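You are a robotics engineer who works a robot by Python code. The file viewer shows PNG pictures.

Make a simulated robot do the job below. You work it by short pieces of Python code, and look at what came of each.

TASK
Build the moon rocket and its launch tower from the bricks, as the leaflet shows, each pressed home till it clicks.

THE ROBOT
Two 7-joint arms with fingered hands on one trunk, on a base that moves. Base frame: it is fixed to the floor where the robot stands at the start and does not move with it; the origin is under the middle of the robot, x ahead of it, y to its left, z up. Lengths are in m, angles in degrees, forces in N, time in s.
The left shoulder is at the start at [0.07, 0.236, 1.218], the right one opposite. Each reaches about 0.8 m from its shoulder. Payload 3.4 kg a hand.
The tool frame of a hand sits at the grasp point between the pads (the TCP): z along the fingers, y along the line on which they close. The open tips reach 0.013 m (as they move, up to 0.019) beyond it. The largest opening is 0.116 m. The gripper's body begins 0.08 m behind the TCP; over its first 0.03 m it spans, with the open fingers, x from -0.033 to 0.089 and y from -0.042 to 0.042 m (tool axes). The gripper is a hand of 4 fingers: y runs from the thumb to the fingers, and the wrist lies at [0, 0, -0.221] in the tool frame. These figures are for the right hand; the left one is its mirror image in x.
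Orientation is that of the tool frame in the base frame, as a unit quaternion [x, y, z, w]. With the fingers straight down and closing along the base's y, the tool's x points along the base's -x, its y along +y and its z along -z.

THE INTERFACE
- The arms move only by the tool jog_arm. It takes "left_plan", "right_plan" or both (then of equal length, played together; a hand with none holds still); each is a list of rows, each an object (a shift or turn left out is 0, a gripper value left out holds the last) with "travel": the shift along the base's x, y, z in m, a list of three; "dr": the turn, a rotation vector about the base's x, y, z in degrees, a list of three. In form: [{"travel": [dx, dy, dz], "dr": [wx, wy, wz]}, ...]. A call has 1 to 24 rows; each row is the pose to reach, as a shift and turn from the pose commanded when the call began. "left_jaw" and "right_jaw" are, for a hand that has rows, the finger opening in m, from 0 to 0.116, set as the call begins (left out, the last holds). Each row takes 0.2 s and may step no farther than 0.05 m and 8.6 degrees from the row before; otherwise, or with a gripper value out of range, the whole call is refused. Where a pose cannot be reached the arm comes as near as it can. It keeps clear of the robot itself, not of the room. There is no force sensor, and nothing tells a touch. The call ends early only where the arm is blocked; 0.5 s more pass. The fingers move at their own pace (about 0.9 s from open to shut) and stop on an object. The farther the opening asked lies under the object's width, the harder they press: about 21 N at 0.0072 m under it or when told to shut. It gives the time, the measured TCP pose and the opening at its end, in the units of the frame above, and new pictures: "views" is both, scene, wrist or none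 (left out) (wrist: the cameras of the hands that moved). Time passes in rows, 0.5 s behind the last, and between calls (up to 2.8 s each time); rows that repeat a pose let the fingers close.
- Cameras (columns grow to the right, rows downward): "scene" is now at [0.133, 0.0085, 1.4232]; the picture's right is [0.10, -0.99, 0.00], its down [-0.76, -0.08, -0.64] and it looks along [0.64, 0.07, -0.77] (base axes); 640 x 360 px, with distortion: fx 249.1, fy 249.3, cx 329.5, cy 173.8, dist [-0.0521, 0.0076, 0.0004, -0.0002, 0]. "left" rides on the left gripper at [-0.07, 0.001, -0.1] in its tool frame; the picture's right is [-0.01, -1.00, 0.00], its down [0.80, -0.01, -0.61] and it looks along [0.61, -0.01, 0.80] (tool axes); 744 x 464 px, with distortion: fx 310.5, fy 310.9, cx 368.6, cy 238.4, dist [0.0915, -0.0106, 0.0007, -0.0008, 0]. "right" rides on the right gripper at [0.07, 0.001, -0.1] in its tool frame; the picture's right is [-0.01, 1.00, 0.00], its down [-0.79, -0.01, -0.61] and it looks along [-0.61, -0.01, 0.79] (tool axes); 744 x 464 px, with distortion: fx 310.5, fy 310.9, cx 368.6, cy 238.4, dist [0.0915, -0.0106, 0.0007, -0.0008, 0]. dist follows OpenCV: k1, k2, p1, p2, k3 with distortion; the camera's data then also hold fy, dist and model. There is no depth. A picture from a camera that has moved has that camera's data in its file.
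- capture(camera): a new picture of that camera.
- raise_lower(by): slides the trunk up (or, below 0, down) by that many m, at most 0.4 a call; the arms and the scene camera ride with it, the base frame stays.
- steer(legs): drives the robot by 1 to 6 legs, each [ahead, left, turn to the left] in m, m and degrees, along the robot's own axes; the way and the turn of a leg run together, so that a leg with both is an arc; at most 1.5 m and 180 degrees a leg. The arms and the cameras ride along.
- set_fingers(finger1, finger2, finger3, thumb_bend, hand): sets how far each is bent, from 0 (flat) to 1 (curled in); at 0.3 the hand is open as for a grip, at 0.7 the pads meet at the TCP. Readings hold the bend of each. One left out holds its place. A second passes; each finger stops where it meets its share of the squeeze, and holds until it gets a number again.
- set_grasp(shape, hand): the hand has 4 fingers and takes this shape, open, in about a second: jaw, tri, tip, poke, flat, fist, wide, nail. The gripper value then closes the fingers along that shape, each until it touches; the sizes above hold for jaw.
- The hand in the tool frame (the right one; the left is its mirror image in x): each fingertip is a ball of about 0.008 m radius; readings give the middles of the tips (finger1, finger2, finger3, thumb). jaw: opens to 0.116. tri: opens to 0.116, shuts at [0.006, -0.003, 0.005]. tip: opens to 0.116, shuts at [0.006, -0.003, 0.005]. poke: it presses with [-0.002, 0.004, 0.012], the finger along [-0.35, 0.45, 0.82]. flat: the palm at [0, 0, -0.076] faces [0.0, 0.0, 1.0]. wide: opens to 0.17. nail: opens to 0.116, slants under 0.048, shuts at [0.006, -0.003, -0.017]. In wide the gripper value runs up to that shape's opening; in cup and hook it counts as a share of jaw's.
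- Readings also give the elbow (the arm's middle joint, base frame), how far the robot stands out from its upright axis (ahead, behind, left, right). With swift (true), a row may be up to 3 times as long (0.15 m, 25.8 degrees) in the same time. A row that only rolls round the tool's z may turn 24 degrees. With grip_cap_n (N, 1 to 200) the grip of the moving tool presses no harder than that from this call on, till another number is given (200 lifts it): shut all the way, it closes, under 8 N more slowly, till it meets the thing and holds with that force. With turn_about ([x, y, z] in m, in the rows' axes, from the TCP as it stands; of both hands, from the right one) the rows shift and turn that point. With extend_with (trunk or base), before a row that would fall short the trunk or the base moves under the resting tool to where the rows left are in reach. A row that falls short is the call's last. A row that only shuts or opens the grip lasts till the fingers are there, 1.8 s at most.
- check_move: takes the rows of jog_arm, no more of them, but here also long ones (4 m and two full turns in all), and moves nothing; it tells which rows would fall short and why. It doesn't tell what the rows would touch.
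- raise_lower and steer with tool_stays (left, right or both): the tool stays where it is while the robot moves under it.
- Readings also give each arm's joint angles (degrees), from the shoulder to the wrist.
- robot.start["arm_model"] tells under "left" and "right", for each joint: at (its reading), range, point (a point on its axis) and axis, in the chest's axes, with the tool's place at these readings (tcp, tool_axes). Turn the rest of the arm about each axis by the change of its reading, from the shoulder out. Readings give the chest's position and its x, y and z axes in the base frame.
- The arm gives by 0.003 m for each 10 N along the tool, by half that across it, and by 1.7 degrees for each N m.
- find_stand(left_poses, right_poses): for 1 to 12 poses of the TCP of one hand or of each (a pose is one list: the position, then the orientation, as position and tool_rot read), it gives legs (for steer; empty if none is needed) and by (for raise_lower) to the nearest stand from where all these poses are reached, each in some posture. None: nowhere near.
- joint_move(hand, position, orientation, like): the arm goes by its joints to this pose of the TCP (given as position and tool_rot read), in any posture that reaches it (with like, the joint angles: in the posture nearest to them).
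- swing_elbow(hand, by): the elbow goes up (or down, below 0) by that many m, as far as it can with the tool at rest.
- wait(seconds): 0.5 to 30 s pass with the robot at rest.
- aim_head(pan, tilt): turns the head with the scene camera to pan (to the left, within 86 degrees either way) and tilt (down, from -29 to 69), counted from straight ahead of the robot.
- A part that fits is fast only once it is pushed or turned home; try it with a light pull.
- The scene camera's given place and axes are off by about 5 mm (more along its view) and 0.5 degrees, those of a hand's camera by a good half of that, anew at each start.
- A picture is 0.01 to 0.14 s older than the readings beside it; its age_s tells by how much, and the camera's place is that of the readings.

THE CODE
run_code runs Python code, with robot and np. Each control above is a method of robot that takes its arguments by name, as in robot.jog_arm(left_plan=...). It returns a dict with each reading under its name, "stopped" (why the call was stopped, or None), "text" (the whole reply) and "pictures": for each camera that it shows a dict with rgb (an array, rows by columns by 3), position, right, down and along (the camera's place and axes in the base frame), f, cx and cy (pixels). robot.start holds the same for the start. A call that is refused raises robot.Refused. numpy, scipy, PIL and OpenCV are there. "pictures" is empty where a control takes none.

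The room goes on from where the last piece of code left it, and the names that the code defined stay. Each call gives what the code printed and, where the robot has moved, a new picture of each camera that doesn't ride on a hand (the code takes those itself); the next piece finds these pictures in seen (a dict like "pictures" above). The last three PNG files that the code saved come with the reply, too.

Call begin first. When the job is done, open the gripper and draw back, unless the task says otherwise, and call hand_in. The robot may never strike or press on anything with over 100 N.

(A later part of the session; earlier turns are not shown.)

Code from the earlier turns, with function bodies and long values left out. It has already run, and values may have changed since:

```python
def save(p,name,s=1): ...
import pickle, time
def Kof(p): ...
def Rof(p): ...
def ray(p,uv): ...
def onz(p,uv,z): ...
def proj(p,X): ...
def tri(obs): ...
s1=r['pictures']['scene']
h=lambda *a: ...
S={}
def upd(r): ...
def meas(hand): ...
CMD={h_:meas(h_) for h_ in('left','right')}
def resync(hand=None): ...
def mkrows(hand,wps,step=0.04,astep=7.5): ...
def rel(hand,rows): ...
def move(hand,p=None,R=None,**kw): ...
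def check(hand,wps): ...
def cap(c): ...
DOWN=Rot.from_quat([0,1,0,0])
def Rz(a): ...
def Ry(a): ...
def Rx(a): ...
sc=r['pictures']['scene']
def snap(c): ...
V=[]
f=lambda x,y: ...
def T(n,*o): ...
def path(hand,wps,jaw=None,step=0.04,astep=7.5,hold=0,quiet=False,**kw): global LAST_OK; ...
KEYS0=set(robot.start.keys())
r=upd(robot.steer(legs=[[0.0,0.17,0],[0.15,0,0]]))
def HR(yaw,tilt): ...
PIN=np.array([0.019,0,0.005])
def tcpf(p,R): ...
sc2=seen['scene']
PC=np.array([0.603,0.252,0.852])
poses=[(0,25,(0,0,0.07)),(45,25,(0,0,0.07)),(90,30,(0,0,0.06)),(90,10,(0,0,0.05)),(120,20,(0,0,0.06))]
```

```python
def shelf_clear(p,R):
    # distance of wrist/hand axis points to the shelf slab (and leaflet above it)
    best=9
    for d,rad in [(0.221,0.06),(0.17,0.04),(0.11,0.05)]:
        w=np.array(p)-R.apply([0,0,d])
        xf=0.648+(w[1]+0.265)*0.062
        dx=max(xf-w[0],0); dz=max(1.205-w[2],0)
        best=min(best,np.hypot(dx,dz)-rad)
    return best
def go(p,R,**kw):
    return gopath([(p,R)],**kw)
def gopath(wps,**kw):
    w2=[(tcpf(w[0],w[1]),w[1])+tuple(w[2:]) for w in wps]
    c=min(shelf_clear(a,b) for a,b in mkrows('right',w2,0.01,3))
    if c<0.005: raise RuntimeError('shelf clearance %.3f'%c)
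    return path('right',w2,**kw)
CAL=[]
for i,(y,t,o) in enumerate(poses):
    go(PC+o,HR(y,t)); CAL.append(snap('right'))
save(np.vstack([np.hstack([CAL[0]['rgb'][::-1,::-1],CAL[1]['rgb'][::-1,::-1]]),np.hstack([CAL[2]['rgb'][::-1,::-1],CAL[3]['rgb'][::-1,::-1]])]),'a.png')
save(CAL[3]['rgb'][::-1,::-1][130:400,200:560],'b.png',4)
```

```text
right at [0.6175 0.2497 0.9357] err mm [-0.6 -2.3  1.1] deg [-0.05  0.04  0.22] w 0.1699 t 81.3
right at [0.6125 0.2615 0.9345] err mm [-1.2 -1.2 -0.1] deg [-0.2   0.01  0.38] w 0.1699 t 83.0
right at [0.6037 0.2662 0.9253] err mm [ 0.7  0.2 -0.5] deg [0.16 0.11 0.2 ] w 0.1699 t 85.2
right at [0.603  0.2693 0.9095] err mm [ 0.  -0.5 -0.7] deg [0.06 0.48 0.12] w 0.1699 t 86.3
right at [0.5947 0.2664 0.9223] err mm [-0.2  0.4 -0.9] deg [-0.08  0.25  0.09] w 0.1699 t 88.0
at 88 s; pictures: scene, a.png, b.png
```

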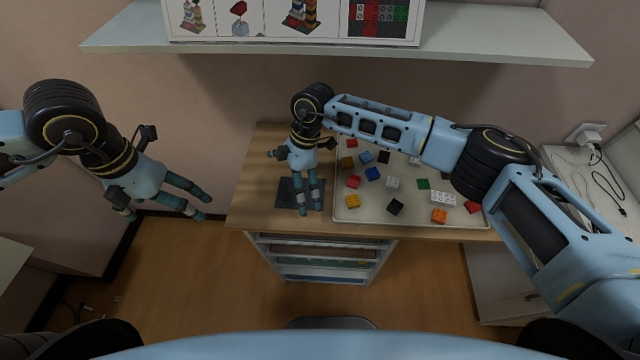

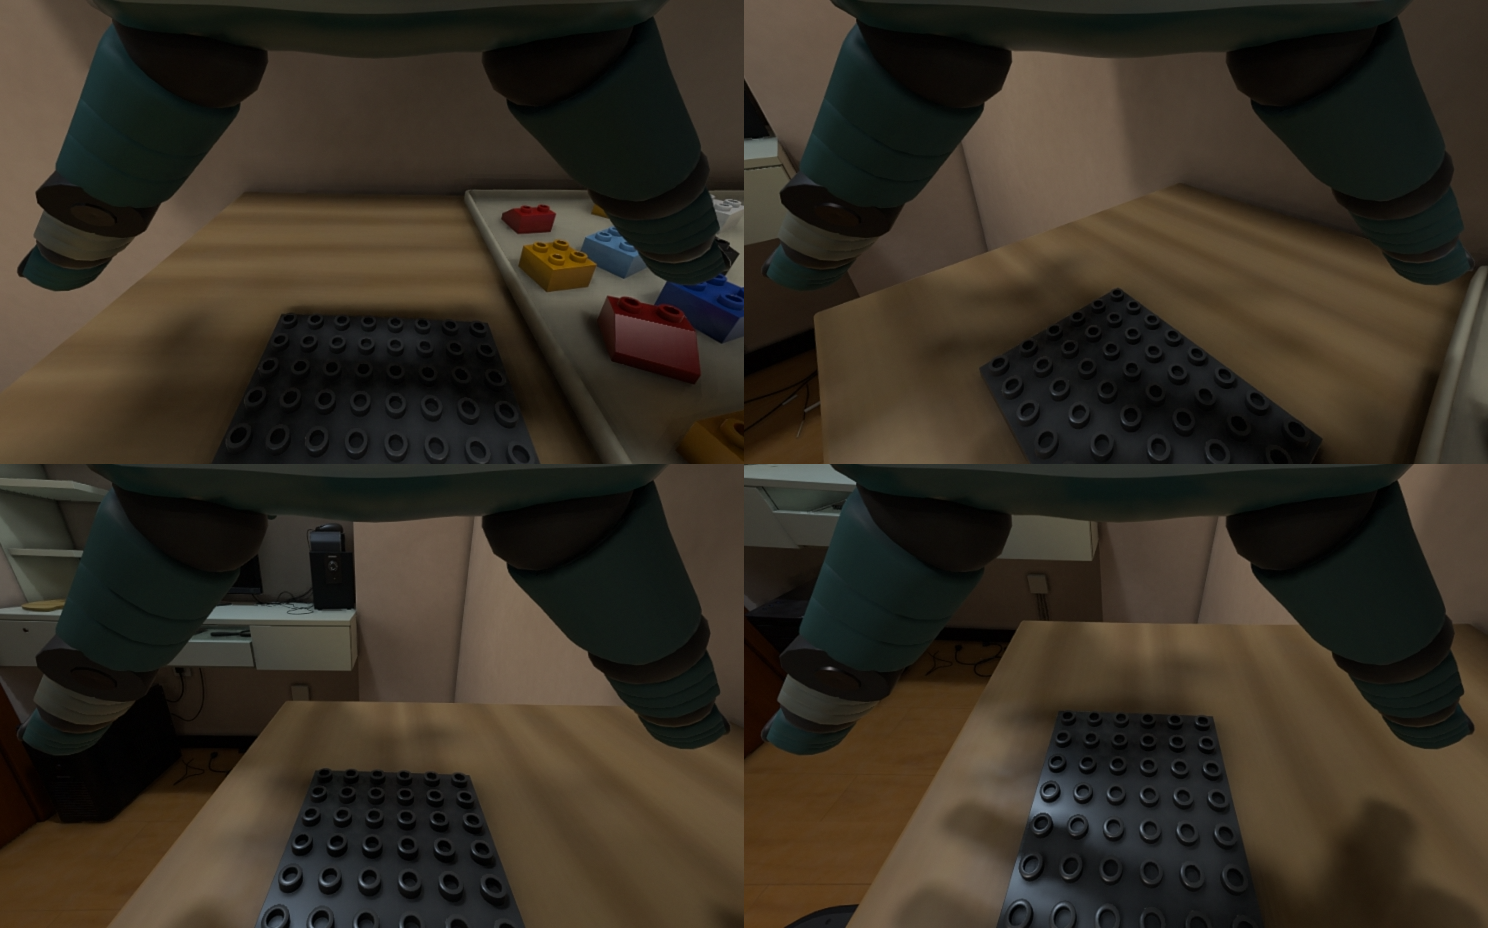

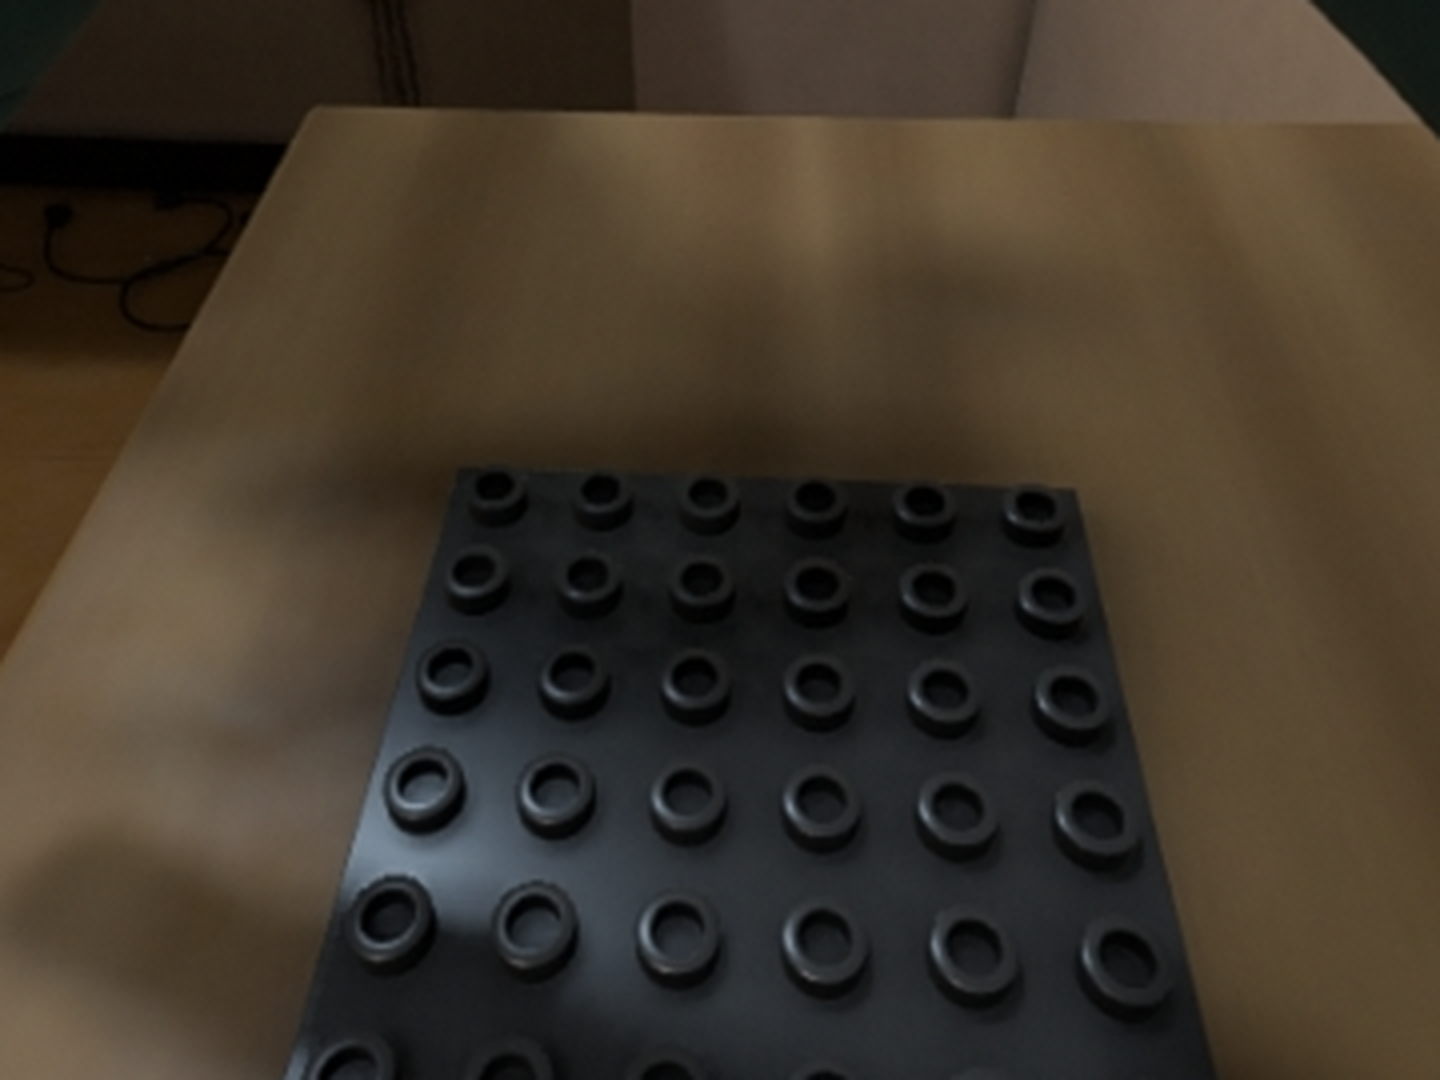

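```python
lib='''
import numpy as np, cv2
from scipy.spatial.transform import Rotation as Rot
from scipy.spatial import ConvexHull
from scipy.ndimage import map_coordinates, gaussian_filter
from scipy.optimize import least_squares
PITCH=0.016; BH=0.0192; PH=0.0064
GEO=dict(rs=0.0047,ri=0.0029,hs=0.0034,gap=0.0001,lip=0.0032)
class Part:
    # origin: centre of the bottom face; slope: high side at +x, falls toward -x
    def __init__(s,nx,ny,h,slope=False,geo=None):
        g=dict(GEO); g.update(geo or {}); s.g=g
        s.nx,s.ny,s.h,s.slope=nx,ny,h,slope
        a,b=nx*PITCH/2-g['gap'],ny*PITCH/2-g['gap']
        prof=[(-a,0),(a,0),(a,h),(0,h),(-a,g['lip'])] if slope else [(-a,0),(a,0),(a,h),(-a,h)]
        n=len(prof)
        V=np.array([(x,y,z) for y in(-b,b) for x,z in prof]); s.V=V
        E=[(i,(i+1)%n) for i in range(n)]+[(n+i,n+(i+1)%n) for i in range(n)]+[(i,n+i) for i in range(n)]
        s.E=E
        eq=ConvexHull(V).equations; s.planes=np.unique(np.round(eq,9),axis=0)
        s.studs=np.array([((i-(nx-1)/2)*PITCH,(j-(ny-1)/2)*PITCH,h) for i in range(nx) for j in range(ny) if not(slope and i==0)])
        P=[];T=[];L=[]
        for k,(i,j) in enumerate(E):
            d=V[j]-V[i]; l=np.linalg.norm(d); m=max(1,int(l/0.0012))
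            for t in (np.arange(m)+0.5)/m:
                if min(t,1-t)*l<0.0009 : continue
                P.append(V[i]+t*d);T.append(d/l);L.append(k)
        for c in s.studs:
            for lab,r,z in[(100,g['ri'],g['hs']),(101,g['rs'],g['hs']),(102,g['rs'],0)]:
                for an in np.arange(14)*2*np.pi/14:
                    P.append(c+[r*np.cos(an),r*np.sin(an),z]);T.append([-np.sin(an),np.cos(an),0]);L.append(lab)
        s.P,s.T,s.L=np.array(P),np.array(T),np.array(L)
    def blocks(s,c,X,studs=True):
        # c, X in the part frame: is the segment c->X cut by this part
        D=X-c; ln=np.linalg.norm(D,axis=1); tmax=1-0.0004/ln
        n,d=s.planes[:,:3],s.planes[:,3]+0.00003
        num=-(n@c+d); den=D@n.T
        with np.errstate(divide='ignore',invalid='ignore'): t=num[None]/den
        t0=np.where(den<0,t,-np.inf).max(1); t1=np.where(den>0,t,np.inf).min(1)
        hit=(t0<np.minimum(t1,tmax))&(t1>0)
        if studs:
            z0,z1=s.h,s.h+s.g['hs']-0.00005
            with np.errstate(divide='ignore',invalid='ignore'):
                ta,tb=(z0-c[2])/D[:,2],(z1-c[2])/D[:,2]
            lo,hi=np.maximum(np.minimum(ta,tb),0),np.minimum(np.maximum(ta,tb),tmax)
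            o=c[:2]-s.studs[:,:2]; A=(D[:,:2]**2).sum(1)
            tc=np.clip(-(D[:,:2]@o.T)/A[:,None],lo[:,None],np.maximum(hi,lo)[:,None])
            d2=((o[None]+tc[:,:,None]*D[:,None,:2])**2).sum(2)
            hit|=(lo<hi)&(d2<(s.g['rs']-0.0001)**2).any(1)
        return hit
def T4(p,R):
    M=np.eye(4); M[:3,:3]=R.as_matrix() if hasattr(R,'as_matrix') else R; M[:3,3]=p; return M
def ap(M,X): return X@M[:3,:3].T+M[:3,3]
def inv(M): return np.linalg.inv(M)
def dT(x): return T4(x[:3],Rot.from_rotvec(x[3:6]))
def cproj(p,Xc):
    x,y=Xc[:,0]/Xc[:,2],Xc[:,1]/Xc[:,2]; k1,k2,p1,p2,k3=p['dist']; r2=x*x+y*y
    f=1+k1*r2+k2*r2*r2
    u=x*f+2*p1*x*y+p2*(r2+2*x*x); v=y*f+p1*(r2+2*y*y)+2*p2*x*y
    o=np.c_[u*p['f']+p['cx'],v*p['fy']+p['cy']]
    o[(Xc[:,2]<0.01)|(r2>3)]=-1000
    return o
def prep(p):
    if 'im' not in p:
        im=np.asarray(p['rgb'],float)
        p['im']=np.stack([gaussian_filter(np.sqrt(im[...,k]+6),0.5) for k in range(3)])
    return p['im']
def samples(p,C,items,others=(),mask=None):
    # C: camera pose (4x4); items: [(part,pose)] fitted together; others only occlude
    Ps=[];Ts=[];Ls=[];c=C[:3,3]
    for part,M in items:
        Ps.append(ap(M,part.P));Ts.append(part.T@M[:3,:3].T);Ls.append(part.L)
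    P,T,L=np.vstack(Ps),np.vstack(Ts),np.concatenate(Ls)
    uv=cproj(p,ap(inv(C),P)); H,W=p['rgb'].shape[:2]
    ok=(uv[:,0]>5)&(uv[:,0]<W-6)&(uv[:,1]>5)&(uv[:,1]<H-6)
    if mask is not None:
        ii=np.where(ok)[0]; ok[ii]=~mask[uv[ii,1].round().astype(int),uv[ii,0].round().astype(int)]
    P,T,L=P[ok],T[ok],L[ok]
    for part,M in list(items)+list(others):
        if not len(P): break
        Mi=inv(M); ok=~part.blocks(ap(Mi,c[None])[0],ap(Mi,P)); P,T,L=P[ok],T[ok],L[ok]
    return P,T,L
def normals(p,C,P,T):
    Ci=inv(C); uv=cproj(p,ap(Ci,P)); t=cproj(p,ap(Ci,P+T*1e-4))-uv
    t/=np.linalg.norm(t,axis=1,keepdims=True)+1e-12
    return uv,np.c_[-t[:,1],t[:,0]]
def profile(p,uv,n,rad,ds=0.25):
    im=prep(p); s=np.arange(-rad-0.5,rad+0.5+1e-6,ds); t=np.c_[n[:,1],-n[:,0]]
    acc=0
    for w in(-0.8,0,0.8):
        X=uv[:,None]+s[None,:,None]*n[:,None]+w*t[:,None]
        acc=acc+np.stack([map_coordinates(im[k],[X[...,1],X[...,0]],order=1,mode='nearest') for k in range(3)])
    k=int(round(0.5/ds)); g=np.sqrt(((acc[:,:,2*k:]-acc[:,:,:-2*k])**2).sum(0))/3
    return s[k:-k],g
def search(p,uv,n,rad):
    s,g=profile(p,uv,n,rad+0.75)
    g=gaussian_filter(g,(0,1.0),mode='nearest')
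    pk=np.zeros_like(g,bool); pk[:,1:-1]=(g[:,1:-1]>=g[:,:-2])&(g[:,1:-1]>g[:,2:])
    sc=g*pk*np.exp(-0.5*(s/rad)**2*1.5); j=np.clip(sc.argmax(1),1,len(s)-2); i=np.arange(len(j))
    a,b,c=g[i,j-1],g[i,j],g[i,j+1]
    off=s[j]+0.25*np.clip(0.5*(a-c)/np.minimum(a-2*b+c,-1e-9),-1,1)
    w=np.clip((b-0.08)/0.5,0,1)*(sc.max(1)>0)
    return off,w
def gather(p,C,items,others,mask,rad,wstud=(0.5,0.3,0.15)):
    P,T,L=samples(p,C,items,others,mask)
    if not len(P): return P,np.zeros((0,2)),np.zeros((0,2)),np.zeros(0),L
    uv,n=normals(p,C,P,T); off,w=search(p,uv,n,rad)
    for k in range(3): w=np.where(L==100+k,w*wstud[k],w)
    return P,uv+off[:,None]*n,n,w,L
def fit(views,parts,M,others=(),free=(0,1,2,3,4,5),rads=(4,3,2,1.5,1.2,1.2),prior=None,wstud=(0.5,0.3,0.15),piv=None):
    # views: [(pic,C,mask)], parts: [(part,local pose)], M: pose of the group. Steps are in the frame M@piv
    free=list(free); M=M.copy(); M0=M.copy()
    Pv=np.eye(4)
    if piv is not None: Pv[:3,3]=piv
    for rad in rads:
        items=[(a,M@b) for a,b in parts]; G=[]
        for p,C,mask in views:
            P,q,n,w,L=gather(p,C,items,others,mask,rad,wstud)
            G.append((p,inv(C),ap(inv(M),P),q,n,w,L))
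        def mk(x):
            y=np.zeros(6);y[free]=x; return M@Pv@dT(y*[1e-3,1e-3,1e-3,0.01745,0.01745,0.01745])@inv(Pv)
        def raw(x):
            Mx=mk(x); return np.concatenate([((cproj(p,ap(Ci@Mx,Pl))-q)*n).sum(1) for p,Ci,Pl,q,n,w,L in G])
        W=np.concatenate([g[5] for g in G]); x=np.zeros(len(free))
        def pri(x):
            if prior is None: return np.zeros(0)
            D=inv(M0@Pv)@mk(x)@Pv
            return np.r_[D[:3,3]*1e3,Rot.from_matrix(D[:3,:3]).as_rotvec(degrees=True)]/np.array(prior)
        for it in range(4):
            r=raw(x); E_=np.eye(len(x))*1e-3
            J=np.stack([(raw(x+e)-r)/1e-3 for e in E_],1)
            ww=W/(1+(r/(0.3*rad))**2)
            rp=pri(x); Jp=np.stack([(pri(x+e)-rp)/1e-3 for e in E_],1)
            A=J.T@(J*ww[:,None])+Jp.T@Jp+1e-6*np.eye(len(x))
            x=x-np.linalg.solve(A,J.T@(ww*r)+Jp.T@rp)
        r=raw(x); M=mk(x)
    info=dict(n=len(r),w=float(W.sum()),rms=float(np.sqrt((ww*r*r).sum()/max(ww.sum(),1e-9))),inl=float(ww.sum()/max(W.sum(),1e-9)),sd=np.sqrt(np.diag(np.linalg.inv(A))),G=G,r=r,A=A)
    return M,info
def coarse(views,parts,M,others=(),rng=(6,6,0,0),stp=(1,1,1,2),piv=None,wstud=(0.4,0.2,0.1),sig=1.0):
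    # grid search in x,y,z (mm) and yaw (deg) of the group
    items=[(a,M@b) for a,b in parts]; D=[]
    for p,C,mask in views:
        P,T,L=samples(p,C,items,others,mask)
        if len(P)>500: i=np.random.RandomState(0).choice(len(P),500,replace=False); P,T,L=P[i],T[i],L[i]
        if not len(P): continue
        im=prep(p); gx=np.stack([gaussian_filter(a,sig,order=(0,1)) for a in im],-1); gy=np.stack([gaussian_filter(a,sig,order=(1,0)) for a in im],-1)
        w=np.ones(len(P))
        for k in range(3): w[L==100+k]=wstud[k]
        D.append((p,inv(C),ap(inv(M),P),normals(p,C,P,T)[1],gx,gy,w))
    ax=[np.arange(-r,r+1e-6,s) if r>0 else [0] for r,s in zip(rng,stp)]; best=(-1,M)
    XYZ=np.array(np.meshgrid(*ax[:3])).reshape(3,-1).T*1e-3
    for a in ax[3]:
        R=Rot.from_euler('z',a,degrees=True); sc=0
        for p,Ci,Pl,n,gx,gy,w in D:
            X=(R.apply(Pl)[None]+XYZ[:,None]).reshape(-1,3); uv=cproj(p,ap(Ci@M,X)).round().astype(int)
            H,W=gx.shape[:2]; u=np.clip(uv[:,0],0,W-1).reshape(len(XYZ),-1); v=np.clip(uv[:,1],0,H-1).reshape(len(XYZ),-1)
            g=np.linalg.norm(gx[v,u]*n[None,:,0:1]+gy[v,u]*n[None,:,1:2],axis=2)
            sc=sc+(np.tanh(g/0.5)*w).sum(1)
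        j=np.argmax(sc)
        if sc[j]>best[0]: best=(sc[j],M@T4(XYZ[j],R))
    return best[1]
def overlay(p,C,groups,mask=None,pad=25,size=740,flip=None,others=(),gain=True,box=None):
    allit=[i for g in groups for i in g]; U=[]
    for g in groups:
        oth=[i for i in allit if not any(i is j for j in g)]+list(others)
        P,T,L=samples(p,C,g,oth,mask); U.append(cproj(p,ap(inv(C),P)))
    H,W=p['rgb'].shape[:2]; A=np.vstack(U) if box is None else np.array(box,float)
    if not len(A): A=np.array([[0,0],[W,H]])
    c=(A.min(0)+A.max(0))/2; hw=(A.max(0)-A.min(0)).max()/2+pad; s=size/(2*hw)
    Mx=np.array([[s,0,size/2-s*c[0]],[0,s,size/2-s*c[1]]])
    im=np.asarray(p['rgb'],np.uint8)
    if gain: im=(255*(im/255.)**0.65).astype(np.uint8)
    o=cv2.warpAffine(im,Mx,(size,size),flags=cv2.INTER_CUBIC)
    for u,col in zip(U,[(0,255,0),(255,0,255),(0,255,255),(255,255,0)]*9):
        for q in u: cv2.circle(o,(int((s*q[0]+Mx[0,2])*16),int((s*q[1]+Mx[1,2])*16)),14,col,-1,cv2.LINE_AA,4)
    if flip is None: flip=C[2,1]>0
    return o[::-1,::-1] if flip else o
def tile(ims,nc=2):
    ims=list(ims)
    while len(ims)%nc: ims.append(np.zeros_like(ims[0]))
    return np.vstack([np.hstack(ims[i:i+nc]) for i in range(0,len(ims),nc)])
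def show6(M): return 'p(mm) %s rpy %s'%(np.round(M[:3,3]*1e3,2),np.round(Rot.from_matrix(M[:3,:3]).as_euler('xyz',degrees=True),2))
'''
open('lib.py','w').write(lib); exec(lib)
def camT(p): return T4(np.array(p['position']),Rof(p).T)
def tcpT(p): return T4(p['tcp'],Rot.from_quat(p['rot']))
def cmdT(p): return T4(p['cmd'][0],Rot.from_quat(p['cmd'][1]))
for p in CAL: print(show6(inv(tcpT(p))@camT(p)))
PLATE=Part(8,6,PH)
f2=lambda x,y:(743-x,463-y)
c=[tri([(CAL[0],f2(282,313)),(CAL[1],f2(1118-744,288)),(CAL[2],f2(470,774-464)),(CAL[3],f2(1213-744,716-464))]),
   tri([(CAL[1],f2(979-744,368)),(CAL[2],f2(315,769-464)),(CAL[3],f2(1059-744,711-464))]),
   tri([(CAL[0],f2(488,322)),(CAL[1],f2(1322-744,440))])]
for a in c: print(a)
print(np.linalg.norm(c[0][0]-c[1][0]),np.linalg.norm(c[0][0]-c[2][0]))
```

```text
p(mm) [ 69.     2.56 -99.62] rpy [-37.36  -0.03  90.53]
p(mm) [  68.94    1.12 -100.49] rpy [-37.48   0.07  90.64]
p(mm) [ 69.12   1.38 -99.6 ] rpy [-37.4    0.07  90.59]
p(mm) [ 69.33   1.6  -99.83] rpy [-37.28  -0.07  90.48]
p(mm) [  69.39    0.39 -101.02] rpy [-37.38   0.02  90.49]
(array([0.658 , 0.3078, 0.8592]), [1.3771704734315608, 0.9303395276555537, 1.1007756101342456, 1.340333154725899])
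(array([0.5659, 0.3145, 0.8582]), [0.8965737909349214, 0.93251163071846, 1.366759497022236])
(array([0.6493, 0.1852, 0.8603]), [1.2422867036238867, 1.9255114360977665])
0.09233157396528732 0.12291199836190542
at 88 s; pictures: none, as the robot has not moved
```

```python
Mp0=T4((0.608,0.2495,0.852),Rz(-94))
I4=np.eye(4); FP=[]; ims=[]
t=time.time()
for p in CAL:
    C=camT(p); v=[(p,C,None)]
    M=coarse(v,[(PLATE,I4)],Mp0,rng=(6,6,6,2),stp=(1,1,1,1))
    M,inf=fit(v,[(PLATE,I4)],M,rads=(3,2,1.5,1.2,1.2)); FP.append(M)
    print(show6(M),inf['n'],round(inf['rms'],2),round(inf['inl'],2),inf['sd'])
    ims.append(overlay(p,C,[[(PLATE,M)]],pad=8))
print(time.time()-t)
save(tile(ims[:4]),'a.png')
```

```text
p(mm) [611.81 249.93 849.08] rpy [  0.02  -0.23 -93.73] 1603 0.33 0.55 [0.0392 0.0998 0.1233 0.1233 0.1128 0.0767]
p(mm) [609.74 251.68 849.4 ] rpy [ -0.7   -0.52 -93.7 ] 1604 0.33 0.55 [0.0631 0.0582 0.1102 0.1221 0.1151 0.0705]
p(mm) [608.51 253.96 847.93] rpy [  0.17  -0.37 -93.77] 1338 0.34 0.53 [0.1164 0.0424 0.1186 0.1277 0.1167 0.0807]
p(mm) [607.6  252.48 847.  ] rpy [  0.09  -0.2  -93.66] 1632 0.35 0.52 [0.077  0.0333 0.1243 0.1526 0.1292 0.0572]
p(mm) [606.96 253.02 849.13] rpy [  0.98  -0.24 -93.75] 1527 0.31 0.57 [0.0784 0.0491 0.1188 0.1254 0.1154 0.0702]
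12.073495626449585
at 88 s; pictures: a.png
```

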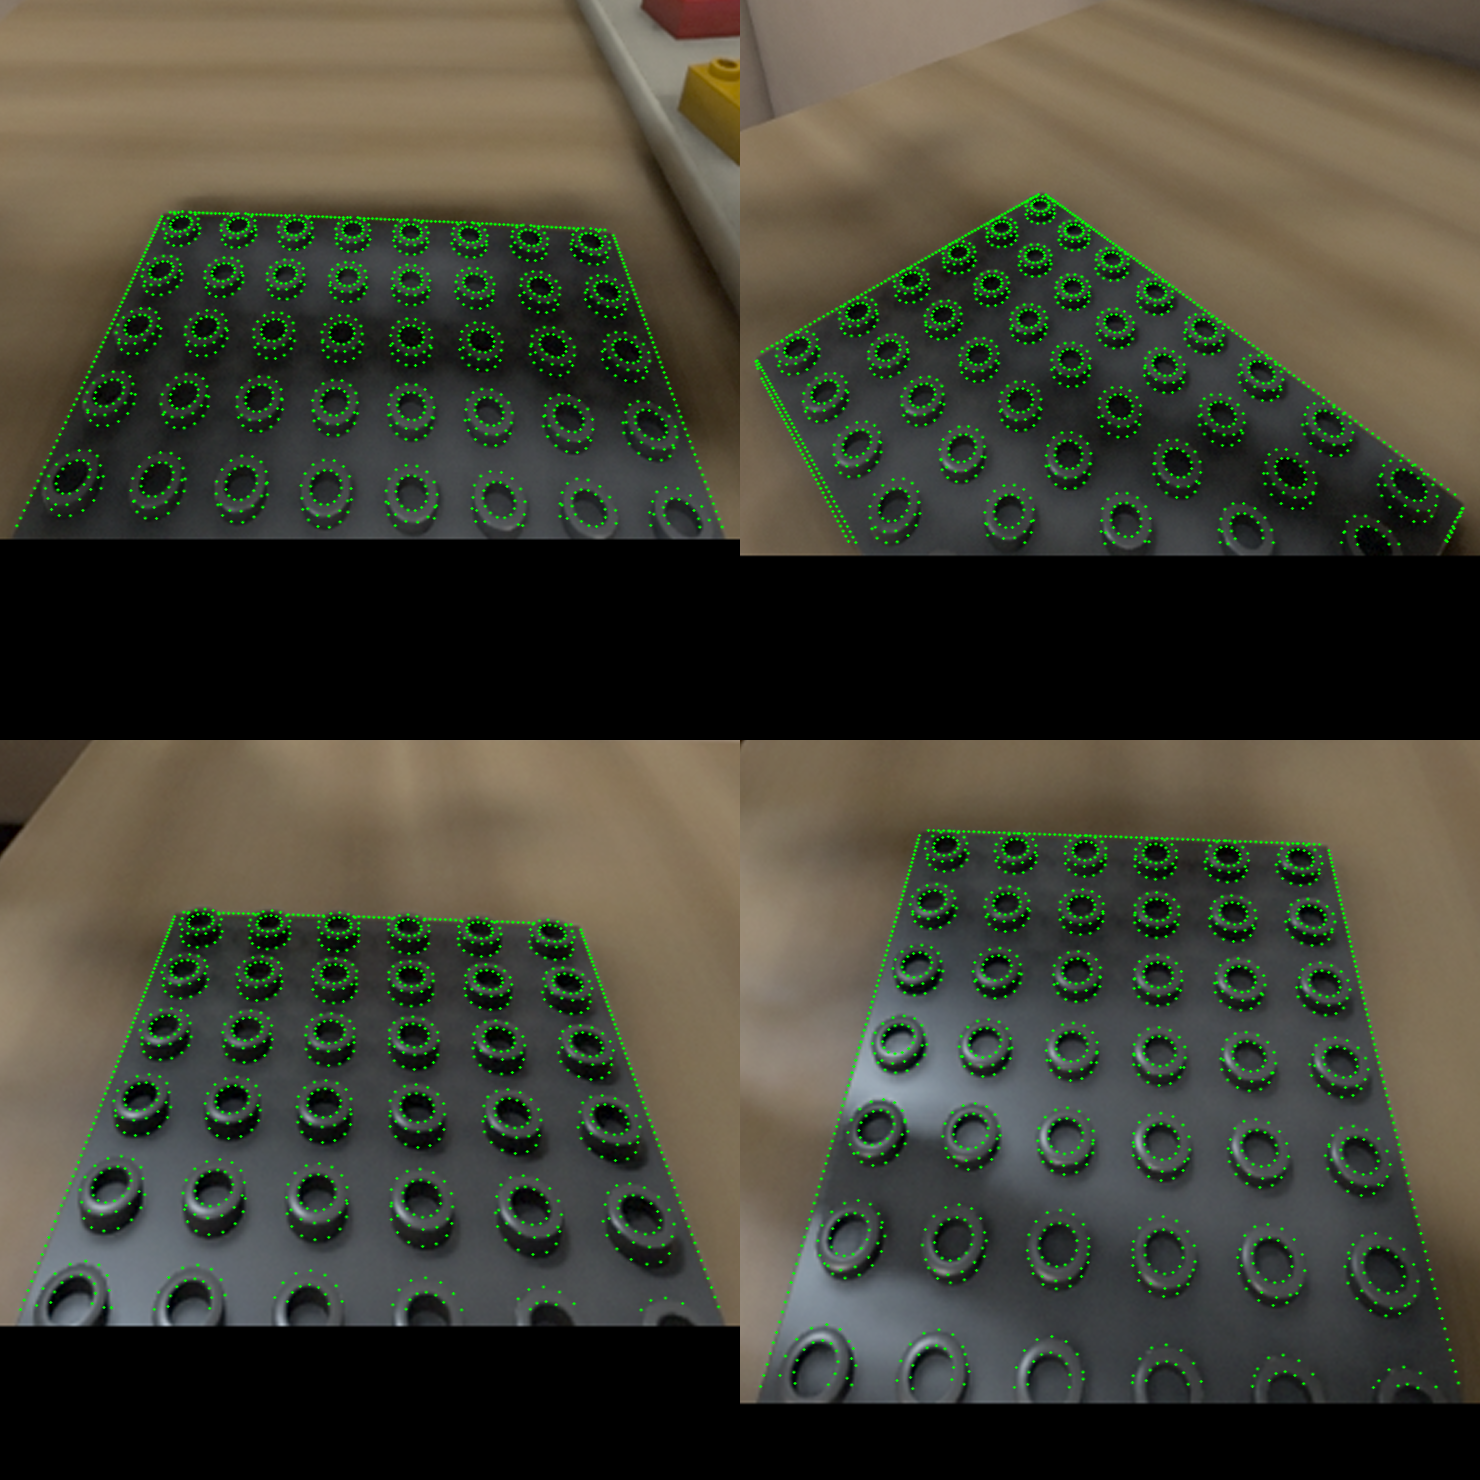

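```python
for hs in [0.0028,0.0034,0.004,0.0046]:
  for ri,rs in [(0.0029,0.0047),(0.0029,0.0044),(0.0032,0.0047)]:
    PL=Part(8,6,PH,geo=dict(hs=hs,ri=ri,rs=rs)); o=[]
    for p,M in list(zip(CAL,FP))[2:4]:
        M,inf=fit([(p,camT(p),None)],[(PL,I4)],M,rads=(4,4,3,3,2,2,1.5,1.2))
        o.append((show6(M),round(inf['rms'],3),round(inf['inl'],3)))
    print(hs,ri,rs,o)
p=CAL[2]
save((255*(p['rgb'][::-1,::-1][370:464,280:470]/255.)**0.6),'b.png',8)
```

```text
0.0028 0.0029 0.0047 [('p(mm) [608.54 254.3  847.93] rpy [  0.11  -0.87 -93.82]', 0.355, 0.507), ('p(mm) [607.65 252.6  846.81] rpy [  0.26  -0.61 -93.66]', 0.392, 0.457)]
0.0028 0.0029 0.0044 [('p(mm) [608.52 254.23 847.92] rpy [  0.18  -0.81 -93.8 ]', 0.351, 0.512), ('p(mm) [607.68 252.59 846.75] rpy [  0.2   -0.6  -93.64]', 0.381, 0.472)]
0.0028 0.0032 0.0047 [('p(mm) [608.56 254.23 847.87] rpy [  0.07  -0.8  -93.79]', 0.354, 0.508), ('p(mm) [607.66 252.54 846.69] rpy [  0.22  -0.52 -93.66]', 0.388, 0.463)]
0.0034 0.0029 0.0047 [('p(mm) [608.51 253.95 847.93] rpy [  0.17  -0.35 -93.77]', 0.341, 0.527), ('p(mm) [607.61 252.46 846.99] rpy [  0.11  -0.25 -93.66]', 0.351, 0.513)]
0.0034 0.0029 0.0044 [('p(mm) [608.5 253.9 847.9] rpy [  0.19  -0.51 -93.78]', 0.324, 0.553), ('p(mm) [607.64 252.49 846.81] rpy [  0.12  -0.34 -93.65]', 0.348, 0.517)]
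0.0034 0.0032 0.0047 [('p(mm) [608.53 254.01 847.84] rpy [  0.15  -0.58 -93.79]', 0.337, 0.532), ('p(mm) [607.66 252.48 846.69] rpy [  0.22  -0.31 -93.64]', 0.371, 0.485)]
0.004 0.0029 0.0047 [('p(mm) [608.5  253.52 847.89] rpy [  0.13  -0.2  -93.72]', 0.246, 0.681), ('p(mm) [607.59 252.29 846.93] rpy [  0.1   -0.14 -93.65]', 0.255, 0.666)]
0.004 0.0029 0.0044 [('p(mm) [608.49 253.52 847.85] rpy [  0.18  -0.26 -93.74]', 0.26, 0.656), ('p(mm) [607.61 252.29 846.83] rpy [  0.1   -0.18 -93.65]', 0.278, 0.626)]
0.004 0.0032 0.0047 [('p(mm) [608.55 253.68 847.69] rpy [  0.09  -0.26 -93.71]', 0.316, 0.565), ('p(mm) [607.68 252.39 846.58] rpy [  0.11  -0.08 -93.61]', 0.335, 0.536)]
0.0046 0.0029 0.0047 [('p(mm) [608.5  253.23 847.67] rpy [  0.14  -0.09 -93.7 ]', 0.224, 0.721), ('p(mm) [607.6  252.15 846.68] rpy [  0.19  -0.12 -93.66]', 0.226, 0.717)]
0.0046 0.0029 0.0044 [('p(mm) [608.5  253.24 847.66] rpy [  0.16  -0.09 -93.7 ]', 0.228, 0.714), ('p(mm) [607.62 252.16 846.62] rpy [  0.17  -0.07 -93.64]', 0.237, 0.697)]
0.0046 0.0032 0.0047 [('p(mm) [608.62 253.36 847.47] rpy [  0.02   0.03 -93.61]', 0.347, 0.518), ('p(mm) [607.68 252.24 846.45] rpy [  0.19   0.03 -93.59]', 0.341, 0.527)]
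at 88 s; pictures: b.png
```

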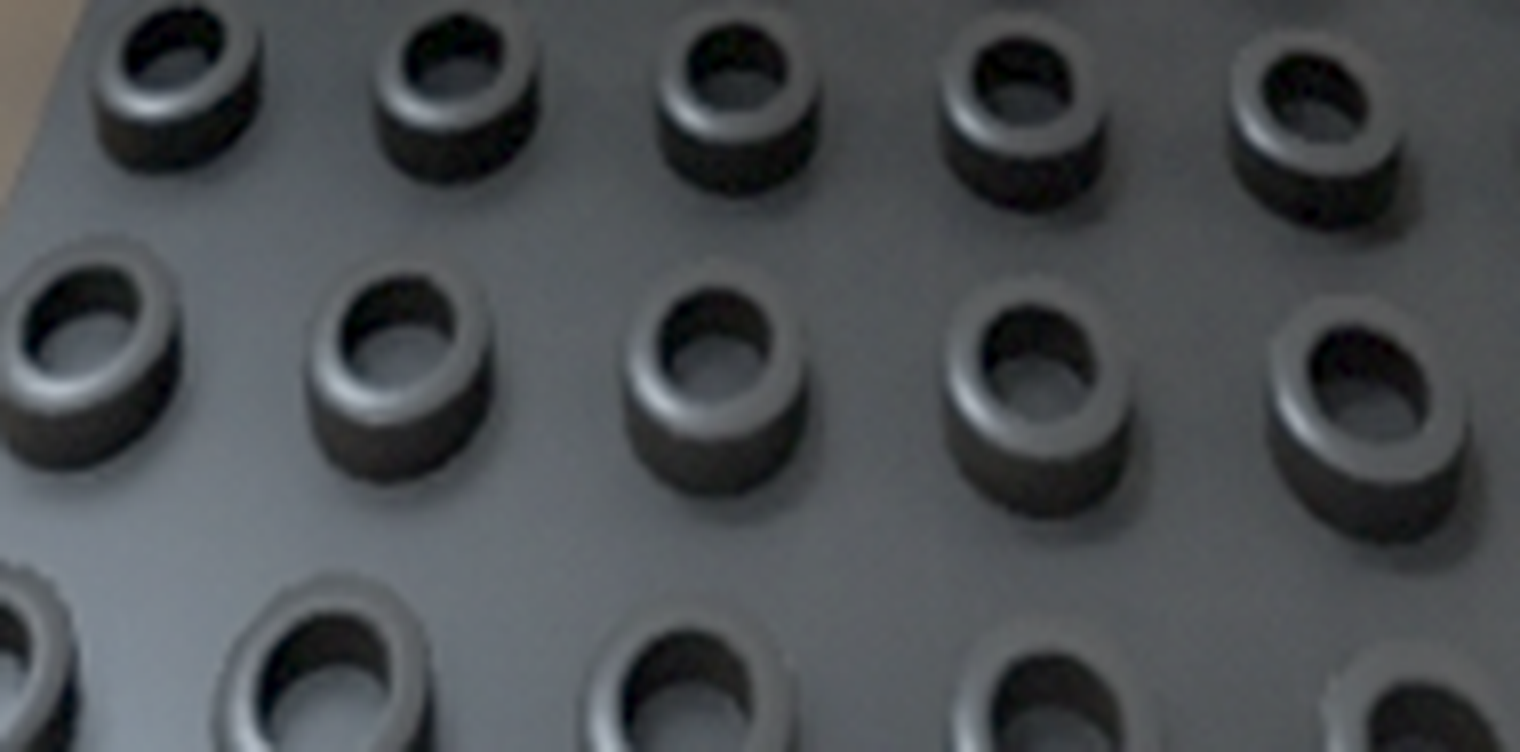

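```python
lib=lib.replace("(101,g['rs'],g['hs'])","(101,g['rs']-g.get('cr',0),g['hs']-g.get('ch',0))"); exec(lib)
def evalgeo(geo):
    PL=Part(8,6,PH,geo=geo); o=[]
    for i in (1,2,3):
        M,inf=fit([(CAL[i],camT(CAL[i]),None)],[(PL,I4)],FP[i],rads=(2,1.5,1.2)); o.append(inf['inl'])
    return np.mean(o)
geo=dict(hs=0.0045,ri=0.0028,rs=0.0047,ch=0.0003,cr=0.0001,gap=0.0001)
PL=Part(8,6,PH,geo=geo)
FP=[fit([(p,camT(p),None)],[(PL,I4)],M,rads=(4,3,2,1.5,1.2))[0] for p,M in zip(CAL,FP)]
best=evalgeo(geo); print(best)
for rep,d in enumerate([0.0002,0.0001]):
    for k in geo:
        for sg in(1,-1):
            imp=False
            while True:
                g=dict(geo); g[k]+=sg*d; v=evalgeo(g)
                if v>best+0.002: best,geo,imp=v,g,True
                else: break
            if imp: break
    print(best,geo)
```

```text
0.7282023168787116
0.7323582158774421 {'hs': 0.0045, 'ri': 0.0028, 'rs': 0.0047, 'ch': 9.999999999999996e-05, 'cr': 0.0001, 'gap': 0.0001}
0.7611734932827274 {'hs': 0.0045, 'ri': 0.0029, 'rs': 0.0047, 'ch': 9.999999999999996e-05, 'cr': 0.0001, 'gap': 0.0002}
at 88 s; pictures: none, as the robot has not moved
```

```python
GEO.update(hs=0.0045,ri=0.00285,rs=0.0047,ch=0.0002,cr=0.0001,gap=0.00015)
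lib=lib.replace("GEO=dict(rs=0.0047,ri=0.0029,hs=0.0034,gap=0.0001,lip=0.0032)","GEO=dict(rs=0.0047,ri=0.00285,hs=0.0045,gap=0.00015,lip=0.0032,ch=0.0002,cr=0.0001)")
PLATE=Part(8,6,PH)
PC=np.array([0.608,0.252,0.853])
for y,t,o in [(150,15,(0.01,0,0.05)),(90,30,(0,-0.03,0.04)),(90,30,(0,-0.03,0.025)),(86,25,(0,0.01,0.025)),(60,10,(0,-0.02,0.04)),(0,30,(-0.03,0,0.04)),(-4,25,(-0.02,0.02,0.03)),(0,5,(-0.02,0,0.04))]:
    go(PC+o,HR(y,t)); CAL.append(snap('right'))
Mp0=T4((0.609,0.252,0.848),Rz(-93.7))
FP=[]
for p in CAL:
    v=[(p,camT(p),None)]
    M=coarse(v,[(PLATE,I4)],Mp0,rng=(4,4,3,0),stp=(1,1,1,1))
    M,inf=fit(v,[(PLATE,I4)],M,rads=(4,3,2,1.5,1.2,1.2)); FP.append(M)
    print(show6(M),inf['n'],round(inf['rms'],2),round(inf['inl'],2))
def he(CAL,FP,src,X0):
    A=[src(p) for p in CAL]; B=[inv(camT(p))@M for p,M in zip(CAL,FP)]
    def res(x):
        X=X0@dT(x[:6]); Mp=Mp0@dT(x[6:]); o=[]
        for a,b in zip(A,B):
            D=inv(Mp)@a@X@b; o.append(np.r_[D[:3,3]*1e3,Rot.from_matrix(D[:3,:3]).as_rotvec(degrees=True)*3])
        return np.concatenate(o)
    s=least_squares(res,np.zeros(12),x_scale=1e-3); r=s.fun.reshape(-1,6)/[1,1,1,3,3,3]
    return X0@dT(s.x[:6]),Mp0@dT(s.x[6:]),r
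X0=inv(tcpT(CAL[2]))@camT(CAL[2])
for n,src,x0 in[('cam',camT,I4),('tcp',tcpT,X0),('cmd',cmdT,X0)]:
    X,Mp,r=he(CAL,FP,src,x0); print(n,show6(X),'|',show6(Mp),r.std(0))
    if n!='tcp': print(np.round(r,2))
```

```text
right at [0.6039 0.2609 0.9118] err mm [ 0.7  0.4 -0.9] deg [-0.07  0.    0.2 ] w 0.1699 t 89.6
right at [0.608  0.2366 0.9067] err mm [ 0.   0.6 -0.1] deg [0.25 0.17 0.3 ] w 0.1699 t 92.8
right at [0.6087 0.2361 0.8925] err mm [0.7 0.1 0.7] deg [0.25 0.17 0.3 ] w 0.1699 t 93.5
right at [0.61   0.2744 0.8909] err mm [ 0.9 -2.7  0.3] deg [0.17 0.17 0.22] w 0.1699 t 94.5
right at [0.6176 0.2477 0.9023] err mm [0.7 0.2 1.1] deg [ 0.22 -0.08  0.14] w 0.1699 t 95.8
right at [0.593  0.2496 0.9073] err mm [ 1.  -2.4  0.5] deg [-0.14 -0.13  0.08] w 0.1699 t 98.7
right at [0.6035 0.2687 0.8954] err mm [ 0.4 -2.2 -0.2] deg [-0.08 -0.07  0.11] w 0.1699 t 99.6
right at [0.6059 0.2507 0.8989] err mm [-0.6 -1.3 -0.7] deg [-0.23  0.3  -0.01] w 0.1699 t 100.8
p(mm) [611.34 249.99 848.78] rpy [ -0.03  -0.09 -93.69] 1569 0.19 0.78
p(mm) [609.8  251.67 848.6 ] rpy [ -0.    -0.18 -93.76] 1536 0.18 0.79
p(mm) [608.5  253.25 847.82] rpy [  0.13  -0.15 -93.71] 1320 0.21 0.75
p(mm) [607.6  252.15 846.85] rpy [  0.16  -0.17 -93.66] 1599 0.22 0.73
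p(mm) [606.97 252.84 848.69] rpy [  0.29  -0.15 -93.7 ] 1495 0.2 0.76
p(mm) [606.12 251.77 846.86] rpy [  0.22  -0.01 -93.55] 1908 0.27 0.65
p(mm) [608.84 253.42 848.03] rpy [ -0.02  -0.33 -93.7 ] 1976 0.24 0.7
p(mm) [610.06 252.38 847.08] rpy [  0.12  -0.27 -93.71] 2066 0.28 0.63
p(mm) [608.93 252.61 847.98] rpy [  0.21  -0.19 -93.74] 1481 0.21 0.75
p(mm) [610.18 252.81 847.57] rpy [  0.1   -0.18 -93.63] 1969 0.23 0.71
p(mm) [612.39 250.44 848.22] rpy [ -0.22  -0.11 -93.88] 2119 0.25 0.67
p(mm) [611.99 249.25 847.26] rpy [ -0.38  -0.09 -93.8 ] 2108 0.26 0.66
p(mm) [609.73 249.44 847.39] rpy [ -0.22  -0.09 -93.66] 2148 0.23 0.71
cam p(mm) [-0.54  0.07 -3.94] rpy [-0.22  0.3  -0.08] | p(mm) [608.5  250.06 850.24] rpy [  0.03   0.01 -93.42] [0.4654 0.6433 0.5988 0.0895 0.0574 0.0695]
[[-0.1  -0.03  0.82  0.16 -0.02  0.02]
 [ 0.34 -0.79  0.63  0.06  0.03 -0.05]
 [-0.11 -0.08 -0.47  0.04  0.06  0.01]
 [ 0.21 -1.04 -0.41 -0.03  0.04  0.03]
 [-0.37 -0.31  0.95  0.05 -0.02  0.01]
 [-0.25 -0.29 -0.56 -0.08 -0.03  0.15]
 [-0.2   0.1  -0.13 -0.11 -0.12  0.02]
 [ 0.83  1.4  -1.08  0.03 -0.05  0.01]
 [ 0.47  0.22 -0.05  0.11  0.03 -0.03]
 [-0.86  0.26  0.42  0.03  0.08  0.05]
 [-0.7   0.69  0.06 -0.03 -0.06 -0.16]
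 [ 0.35  0.61 -0.65 -0.19 -0.03 -0.09]
 [ 0.38 -0.75  0.46 -0.04  0.09  0.01]]
tcp p(mm) [  72.33    0.93 -102.26] rpy [-37.53   0.08  90.62] | p(mm) [608.13 249.79 849.29] rpy [  0.02  -0.02 -93.72] [0.8869 0.4521 0.3782 0.1063 0.0843 0.0478]
cmd p(mm) [  72.77   -0.45 -100.34] rpy [-37.68   0.16  90.46] | p(mm) [608.86 250.68 847.66] rpy [  0.17   0.07 -93.72] [0.5228 0.5612 0.552  0.1623 0.0994 0.1034]
[[ 0.67  0.3  -0.41  0.16  0.05 -0.05]
 [ 0.36  0.94 -0.44 -0.04  0.1  -0.22]
 [ 0.75  0.66  0.03  0.06 -0.09 -0.03]
 [ 0.47  0.67  0.32  0.23  0.12 -0.  ]
 [-0.14  0.1   0.58  0.1   0.06  0.  ]
 [ 0.25 -0.74  0.77 -0.23 -0.01  0.1 ]
 [-0.24  0.26  0.2  -0.17 -0.18 -0.1 ]
 [-0.21 -0.32  0.03 -0.07 -0.17 -0.11]
 [-0.8  -0.48 -0.65  0.02 -0.06 -0.02]
 [ 0.11 -0.88 -1.21 -0.03 -0.01  0.02]
 [ 0.2  -0.66 -0.23 -0.28  0.14  0.13]
 [-1.1  -0.12  0.34 -0.03 -0.02  0.12]
 [-0.32  0.25  0.68  0.28  0.07  0.15]]
at 101 s; pictures: scene
```

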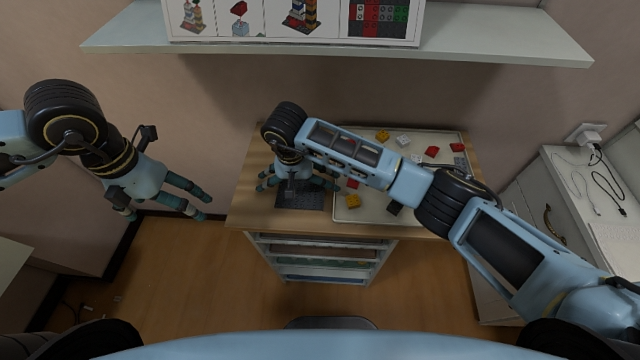

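```python
HE={}
HE['right']=dict(c=he(CAL,FP,camT,I4)[0],t=he(CAL,FP,tcpT,X0)[0],m=he(CAL,FP,cmdT,X0)[0])
def avgT(Ms,w=None):
    w=np.ones(len(Ms)) if w is None else np.array(w,float); w=w/w.sum()
    return T4(sum(a*M[:3,3] for a,M in zip(w,Ms)),Rot.from_matrix([M[:3,:3] for M in Ms]).mean(weights=w))
def CT(p):
    if p['cam'] not in HE: return camT(p)
    H=HE[p['cam']]; return avgT([camT(p)@H['c'],tcpT(p)@H['t']])
MP=avgT([CT(p)@inv(camT(p))@M for p,M in zip(CAL,FP)]); print(show6(MP))
SV=[]
for pos,y,t in [((0.60,0.09,0.95),0,10),((0.67,0.07,0.93),0,20),((0.67,-0.06,0.93),0,20),((0.66,-0.15,0.93),0,20),((0.57,-0.14,0.95),0,10),((0.58,-0.03,0.95),0,10)]:
    if not SV: go((0.58,0.15,0.95),HR(0,10))
    go(pos,HR(y,t)); SV.append(snap('right'))
B22=Part(2,2,BH); SL=Part(2,2,BH,slope=True); B24=Part(4,2,BH); P26=Part(6,2,PH); P22=Part(2,2,PH)
ZT=0.853
ini={'yel_far':(B22,1,(812,232)),'wh_far':(B22,1,(917,250)),'yel_left':(B22,1,(610,350)),'lblue':(B22,1,(716,328)),'blk_mid':(B22,1,(812,322)),'wh_right':(B22,1,(985,337)),
'blue':(B22,1,(740,407)),'wh_mid':(B22,1,(852,458)),'green':(P22,1,(1035,470)),'yel_near':(B22,1,(592,570)),'blk_near':(B22,1,(865,605)),'w24':(B24,1,(1188,555)),'orange':(B22,1,(1190,685)),
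'blk_right':(B22,0,(873,400)),'grey':(P26,0,(960,402)),'slA':(SL,1,(655,262),180),'slB':(SL,1,(631,432),-12),'slC':(SL,0,(822,296),-125),'slD':(SL,0,(957,277),180),'slE':(SL,0,(1003,578),22)}
TR={}; PT={}
for n,a in ini.items():
    p=dict(V[a[1]]); C=CT(p); p['position']=C[:3,3]; p['right'],p['down'],p['along']=C[:3,:3].T
    X=onz(p,f(*a[2]),ZT+a[0].h+0.0045); yaw=a[3] if len(a)>3 else (85 if n=='w24' else 0)
    if len(a)>3: X=X-Rz(yaw).apply([0.008,0,0])
    PT[n]=a[0]; TR[n]=T4((X[0],X[1],ZT),Rz(yaw))
save(tile([p['rgb'][::-1,::-1] for p in SV]),'a.png')
```

```text
p(mm) [608.31 249.92 849.76] rpy [  0.03  -0.   -93.57]
right at [0.5971 0.1486 0.9572] err mm [-0.7 -1.4 -1. ] deg [-0.02  0.24  0.23] w 0.1699 t 101.9
right at [0.6183 0.089  0.9575] err mm [ 0.5 -1.  -0.7] deg [-0.13  0.24  0.22] w 0.1699 t 103.1
right at [0.6851 0.0699 0.9433] err mm [-1.  -0.1  2.1] deg [-0.25  0.42  0.07] w 0.1699 t 104.0
right at [ 0.6851 -0.0625  0.9435] err mm [-1.  -2.5  2.3] deg [0.07 0.08 0.25] w 0.1699 t 105.4
right at [ 0.6776 -0.151   0.9419] err mm [ 1.5 -1.   0.7] deg [0.07 0.08 0.25] w 0.1699 t 107.2
right at [ 0.5882 -0.1394  0.9583] err mm [0.4 0.6 0.1] deg [-0.35 -0.55  0.08] w 0.1699 t 108.3
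right at [ 0.5973 -0.03    0.9556] err mm [-0.5 -0.  -2.6] deg [0.11 0.02 0.01] w 0.1699 t 109.6
at 110 s; pictures: scene, a.png
```

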